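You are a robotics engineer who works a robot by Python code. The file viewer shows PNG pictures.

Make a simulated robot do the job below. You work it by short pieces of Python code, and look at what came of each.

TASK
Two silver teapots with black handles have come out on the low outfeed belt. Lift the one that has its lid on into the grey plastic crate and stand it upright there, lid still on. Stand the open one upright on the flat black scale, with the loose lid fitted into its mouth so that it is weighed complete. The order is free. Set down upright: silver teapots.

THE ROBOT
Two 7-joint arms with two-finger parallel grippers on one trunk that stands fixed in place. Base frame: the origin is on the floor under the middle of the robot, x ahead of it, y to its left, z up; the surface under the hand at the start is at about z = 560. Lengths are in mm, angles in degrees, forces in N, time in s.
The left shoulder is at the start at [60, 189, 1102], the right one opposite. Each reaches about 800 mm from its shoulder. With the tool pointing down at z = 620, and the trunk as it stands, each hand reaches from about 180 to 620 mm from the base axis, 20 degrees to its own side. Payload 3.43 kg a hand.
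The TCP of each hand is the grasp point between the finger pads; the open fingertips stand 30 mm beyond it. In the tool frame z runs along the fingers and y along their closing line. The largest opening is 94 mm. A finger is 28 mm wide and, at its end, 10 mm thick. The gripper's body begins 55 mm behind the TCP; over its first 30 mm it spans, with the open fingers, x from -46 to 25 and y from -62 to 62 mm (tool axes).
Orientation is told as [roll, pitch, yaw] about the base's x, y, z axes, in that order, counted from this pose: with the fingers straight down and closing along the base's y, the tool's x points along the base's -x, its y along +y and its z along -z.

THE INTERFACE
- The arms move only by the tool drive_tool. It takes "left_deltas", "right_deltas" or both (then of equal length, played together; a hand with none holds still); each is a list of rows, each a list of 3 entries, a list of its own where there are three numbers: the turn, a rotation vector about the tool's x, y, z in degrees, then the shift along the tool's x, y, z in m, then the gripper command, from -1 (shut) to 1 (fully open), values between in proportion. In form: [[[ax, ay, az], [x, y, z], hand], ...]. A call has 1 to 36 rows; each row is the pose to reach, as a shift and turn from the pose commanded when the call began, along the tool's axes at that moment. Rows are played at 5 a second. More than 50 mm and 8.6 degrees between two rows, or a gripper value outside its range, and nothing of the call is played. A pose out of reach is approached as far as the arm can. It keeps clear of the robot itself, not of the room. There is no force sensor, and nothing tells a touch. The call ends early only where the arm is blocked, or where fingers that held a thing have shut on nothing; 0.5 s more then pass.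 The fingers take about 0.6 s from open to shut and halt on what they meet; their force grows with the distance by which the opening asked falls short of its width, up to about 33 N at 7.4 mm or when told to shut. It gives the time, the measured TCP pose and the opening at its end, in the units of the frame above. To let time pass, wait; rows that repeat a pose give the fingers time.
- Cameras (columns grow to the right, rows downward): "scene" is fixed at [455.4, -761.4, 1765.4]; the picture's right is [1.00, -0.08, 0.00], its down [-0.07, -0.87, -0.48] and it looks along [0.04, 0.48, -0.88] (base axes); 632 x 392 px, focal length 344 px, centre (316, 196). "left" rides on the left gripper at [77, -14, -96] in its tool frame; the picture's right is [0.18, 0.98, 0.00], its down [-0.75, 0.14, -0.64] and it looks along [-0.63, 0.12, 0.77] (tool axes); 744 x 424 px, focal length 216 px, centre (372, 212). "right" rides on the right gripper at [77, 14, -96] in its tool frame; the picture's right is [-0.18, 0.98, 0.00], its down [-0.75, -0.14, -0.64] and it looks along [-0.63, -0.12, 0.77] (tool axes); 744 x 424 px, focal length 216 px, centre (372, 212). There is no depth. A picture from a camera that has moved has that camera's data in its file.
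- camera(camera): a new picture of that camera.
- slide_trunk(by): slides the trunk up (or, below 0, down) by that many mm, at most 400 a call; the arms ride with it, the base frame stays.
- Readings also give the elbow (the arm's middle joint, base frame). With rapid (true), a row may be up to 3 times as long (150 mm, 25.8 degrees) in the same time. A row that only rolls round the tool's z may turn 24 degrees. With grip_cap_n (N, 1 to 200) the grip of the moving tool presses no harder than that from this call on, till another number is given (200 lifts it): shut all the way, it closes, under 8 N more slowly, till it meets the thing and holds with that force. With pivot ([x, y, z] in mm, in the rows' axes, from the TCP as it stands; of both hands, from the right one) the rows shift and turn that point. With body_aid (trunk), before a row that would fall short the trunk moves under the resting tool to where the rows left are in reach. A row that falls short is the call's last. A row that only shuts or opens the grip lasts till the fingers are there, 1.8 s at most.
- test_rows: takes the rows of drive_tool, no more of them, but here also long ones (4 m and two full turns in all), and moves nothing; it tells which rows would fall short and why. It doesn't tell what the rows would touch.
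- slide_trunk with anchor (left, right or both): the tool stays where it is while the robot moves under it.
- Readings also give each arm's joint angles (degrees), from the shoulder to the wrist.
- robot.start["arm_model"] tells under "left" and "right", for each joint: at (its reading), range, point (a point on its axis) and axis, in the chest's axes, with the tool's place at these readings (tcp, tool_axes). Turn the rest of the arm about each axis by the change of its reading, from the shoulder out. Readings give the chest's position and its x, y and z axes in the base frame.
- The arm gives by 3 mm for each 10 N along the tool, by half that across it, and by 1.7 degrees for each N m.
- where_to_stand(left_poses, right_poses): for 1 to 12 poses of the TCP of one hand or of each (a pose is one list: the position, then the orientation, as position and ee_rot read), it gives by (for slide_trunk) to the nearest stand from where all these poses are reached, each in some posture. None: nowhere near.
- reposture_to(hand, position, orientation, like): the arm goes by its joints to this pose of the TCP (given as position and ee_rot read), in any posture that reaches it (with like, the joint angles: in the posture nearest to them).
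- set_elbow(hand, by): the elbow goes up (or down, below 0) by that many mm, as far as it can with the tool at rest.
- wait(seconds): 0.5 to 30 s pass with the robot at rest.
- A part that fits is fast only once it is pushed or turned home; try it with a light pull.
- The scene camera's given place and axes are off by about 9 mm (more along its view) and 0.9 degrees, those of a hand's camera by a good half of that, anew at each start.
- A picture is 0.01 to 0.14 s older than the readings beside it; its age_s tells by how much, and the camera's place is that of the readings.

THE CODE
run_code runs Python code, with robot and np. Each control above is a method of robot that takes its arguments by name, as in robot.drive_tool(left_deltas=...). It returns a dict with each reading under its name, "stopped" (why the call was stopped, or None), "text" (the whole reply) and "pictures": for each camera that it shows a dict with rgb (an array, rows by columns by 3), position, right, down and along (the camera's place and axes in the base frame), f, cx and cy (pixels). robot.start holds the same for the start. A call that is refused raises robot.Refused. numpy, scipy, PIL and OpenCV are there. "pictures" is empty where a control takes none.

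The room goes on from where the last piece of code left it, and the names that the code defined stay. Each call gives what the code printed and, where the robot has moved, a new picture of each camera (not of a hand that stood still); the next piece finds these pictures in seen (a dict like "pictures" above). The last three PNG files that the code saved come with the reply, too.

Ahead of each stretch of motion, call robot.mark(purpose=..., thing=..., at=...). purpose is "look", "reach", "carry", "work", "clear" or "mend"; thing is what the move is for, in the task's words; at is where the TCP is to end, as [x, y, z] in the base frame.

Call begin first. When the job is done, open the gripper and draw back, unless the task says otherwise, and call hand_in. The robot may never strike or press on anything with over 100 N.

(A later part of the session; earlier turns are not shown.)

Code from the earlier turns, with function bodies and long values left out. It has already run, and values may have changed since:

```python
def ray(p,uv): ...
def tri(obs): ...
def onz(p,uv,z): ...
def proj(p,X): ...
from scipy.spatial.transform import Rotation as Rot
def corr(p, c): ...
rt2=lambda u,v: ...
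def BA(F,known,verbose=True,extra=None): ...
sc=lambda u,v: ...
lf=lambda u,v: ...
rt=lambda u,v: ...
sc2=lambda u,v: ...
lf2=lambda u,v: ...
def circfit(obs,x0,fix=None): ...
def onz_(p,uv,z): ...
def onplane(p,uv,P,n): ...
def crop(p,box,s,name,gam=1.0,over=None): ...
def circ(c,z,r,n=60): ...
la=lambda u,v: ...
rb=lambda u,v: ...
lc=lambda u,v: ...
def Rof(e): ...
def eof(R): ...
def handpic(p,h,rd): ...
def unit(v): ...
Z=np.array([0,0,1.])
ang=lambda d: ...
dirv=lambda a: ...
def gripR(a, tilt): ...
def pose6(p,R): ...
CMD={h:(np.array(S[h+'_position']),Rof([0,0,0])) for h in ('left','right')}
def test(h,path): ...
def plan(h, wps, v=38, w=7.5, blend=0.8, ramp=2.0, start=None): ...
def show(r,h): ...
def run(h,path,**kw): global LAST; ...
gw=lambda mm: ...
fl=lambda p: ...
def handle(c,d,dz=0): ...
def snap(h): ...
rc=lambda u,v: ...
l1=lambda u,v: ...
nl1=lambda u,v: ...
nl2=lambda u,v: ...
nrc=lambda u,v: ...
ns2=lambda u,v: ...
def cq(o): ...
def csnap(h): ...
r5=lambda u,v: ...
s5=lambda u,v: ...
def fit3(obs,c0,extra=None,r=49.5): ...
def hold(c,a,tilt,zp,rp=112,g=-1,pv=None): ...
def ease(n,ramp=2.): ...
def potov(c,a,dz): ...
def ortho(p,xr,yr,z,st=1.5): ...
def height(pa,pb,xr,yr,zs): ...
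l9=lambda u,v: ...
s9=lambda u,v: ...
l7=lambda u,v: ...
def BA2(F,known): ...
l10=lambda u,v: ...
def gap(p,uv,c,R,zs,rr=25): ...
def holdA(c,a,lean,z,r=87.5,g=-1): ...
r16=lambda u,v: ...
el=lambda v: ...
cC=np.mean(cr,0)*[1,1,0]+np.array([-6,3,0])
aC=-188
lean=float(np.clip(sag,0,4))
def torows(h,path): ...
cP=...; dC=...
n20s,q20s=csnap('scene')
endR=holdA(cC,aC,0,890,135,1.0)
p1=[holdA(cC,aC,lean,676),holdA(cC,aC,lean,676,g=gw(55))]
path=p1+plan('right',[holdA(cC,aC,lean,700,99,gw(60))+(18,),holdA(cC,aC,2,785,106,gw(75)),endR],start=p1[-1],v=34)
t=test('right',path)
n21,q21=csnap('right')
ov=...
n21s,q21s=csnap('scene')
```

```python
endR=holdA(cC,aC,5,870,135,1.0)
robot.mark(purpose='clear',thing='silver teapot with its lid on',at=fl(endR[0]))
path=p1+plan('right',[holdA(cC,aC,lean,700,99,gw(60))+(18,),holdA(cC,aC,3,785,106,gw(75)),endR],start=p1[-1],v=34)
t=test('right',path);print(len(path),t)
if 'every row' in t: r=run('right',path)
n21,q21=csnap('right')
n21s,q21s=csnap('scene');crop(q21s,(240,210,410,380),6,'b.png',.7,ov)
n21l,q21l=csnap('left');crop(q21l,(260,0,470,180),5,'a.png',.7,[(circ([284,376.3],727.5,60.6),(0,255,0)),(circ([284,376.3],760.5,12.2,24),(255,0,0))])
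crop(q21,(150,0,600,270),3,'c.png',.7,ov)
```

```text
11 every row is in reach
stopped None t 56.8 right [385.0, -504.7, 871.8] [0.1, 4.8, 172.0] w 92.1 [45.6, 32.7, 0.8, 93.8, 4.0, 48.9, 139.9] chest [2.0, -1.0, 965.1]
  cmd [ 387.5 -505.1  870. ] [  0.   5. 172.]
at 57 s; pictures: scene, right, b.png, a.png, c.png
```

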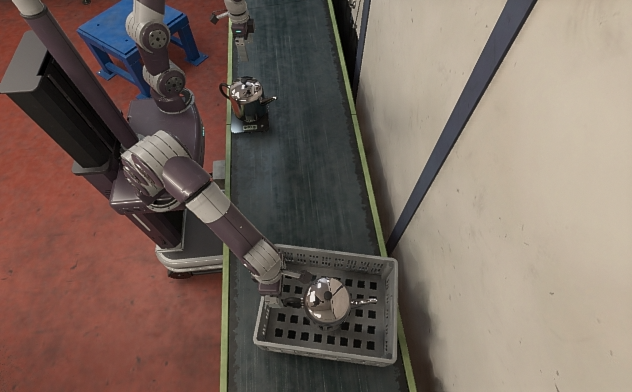

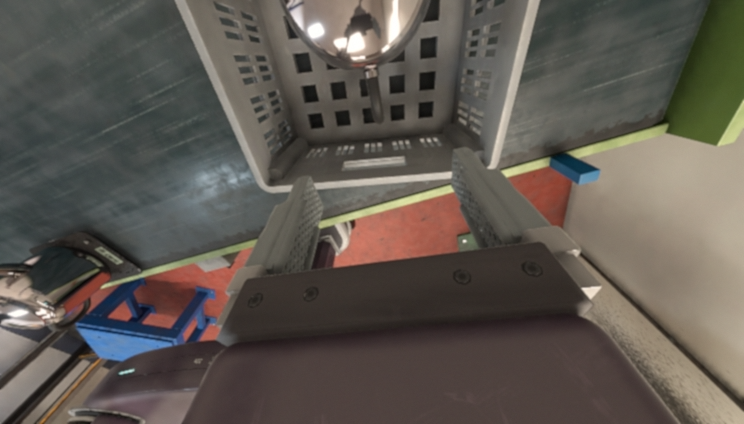

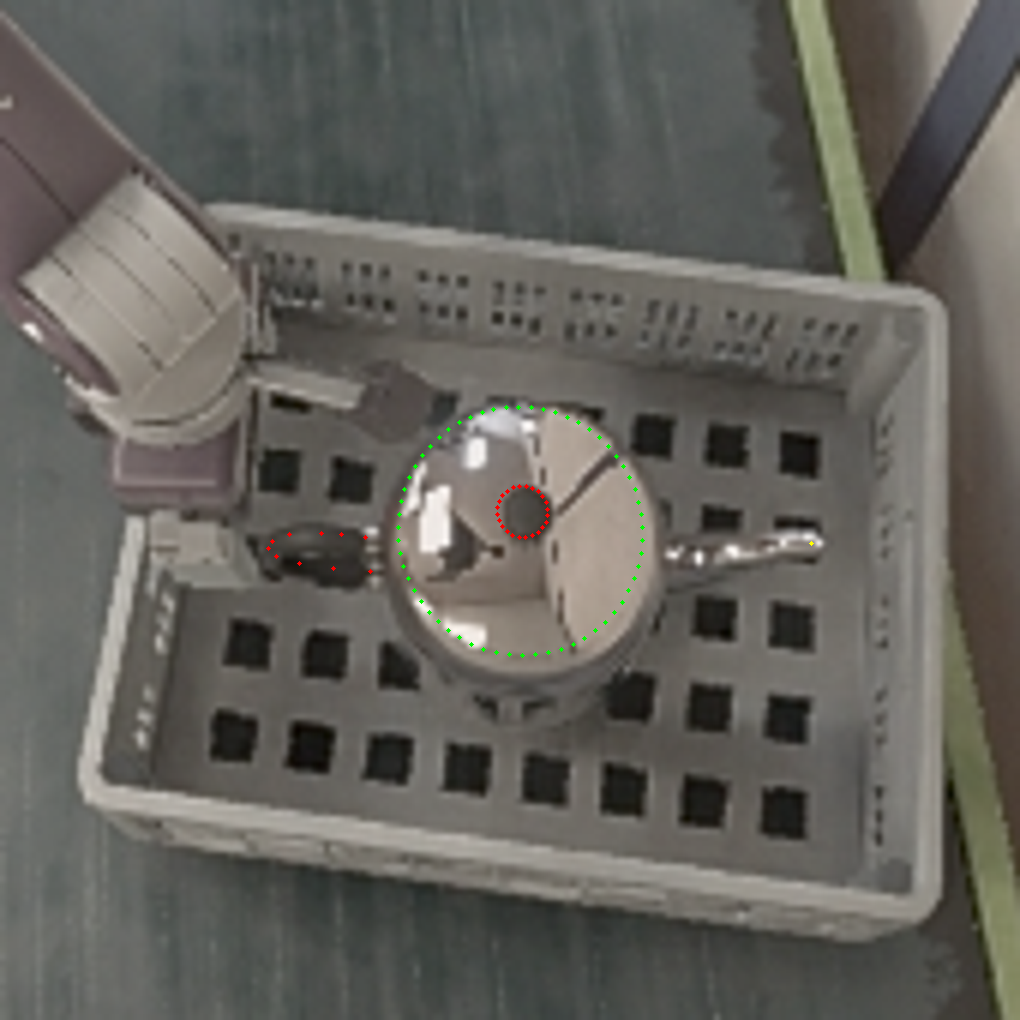

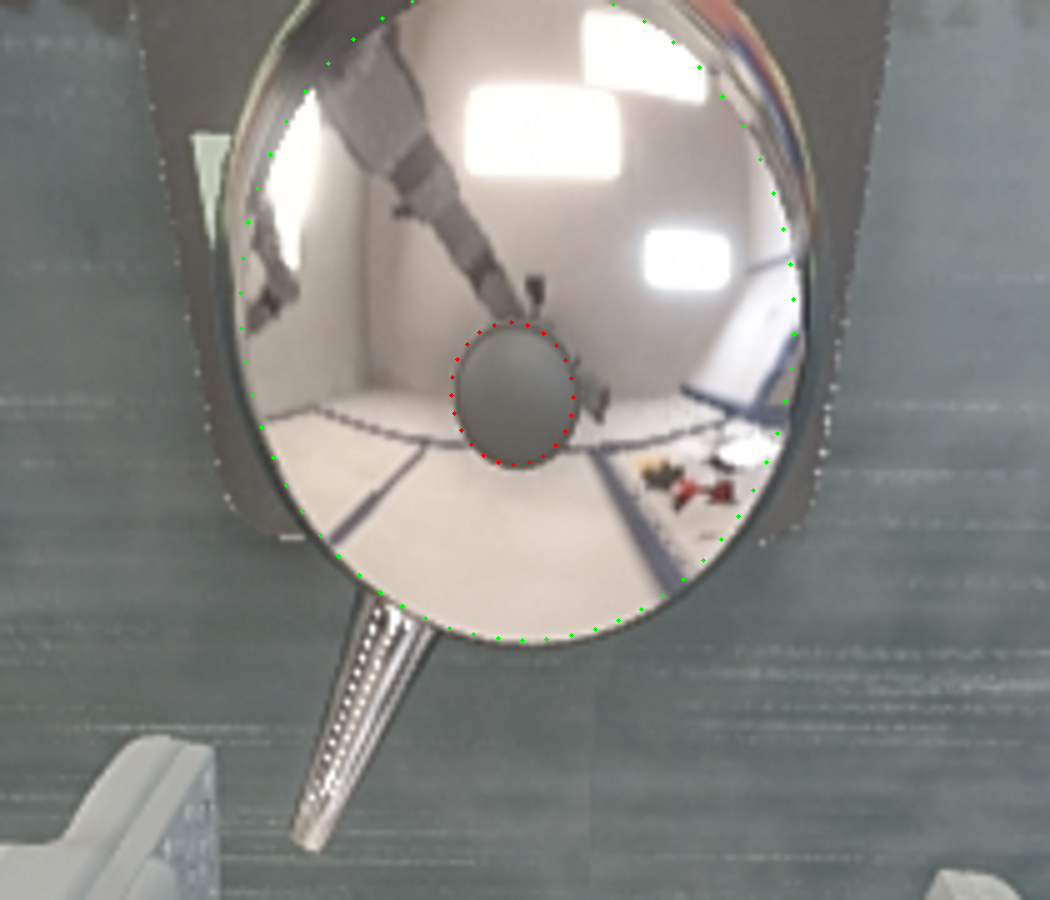

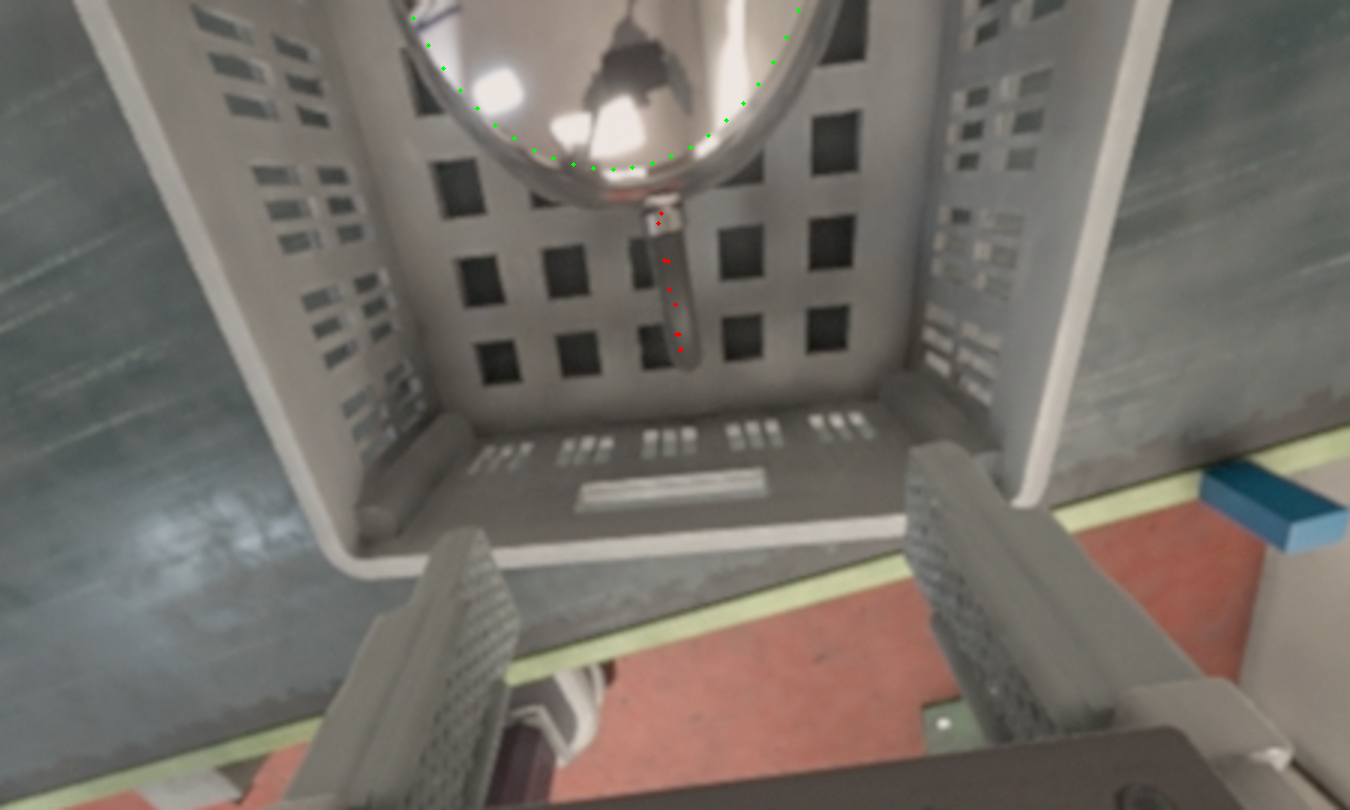

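Request:
hand_in()

```text
Handed in.
```

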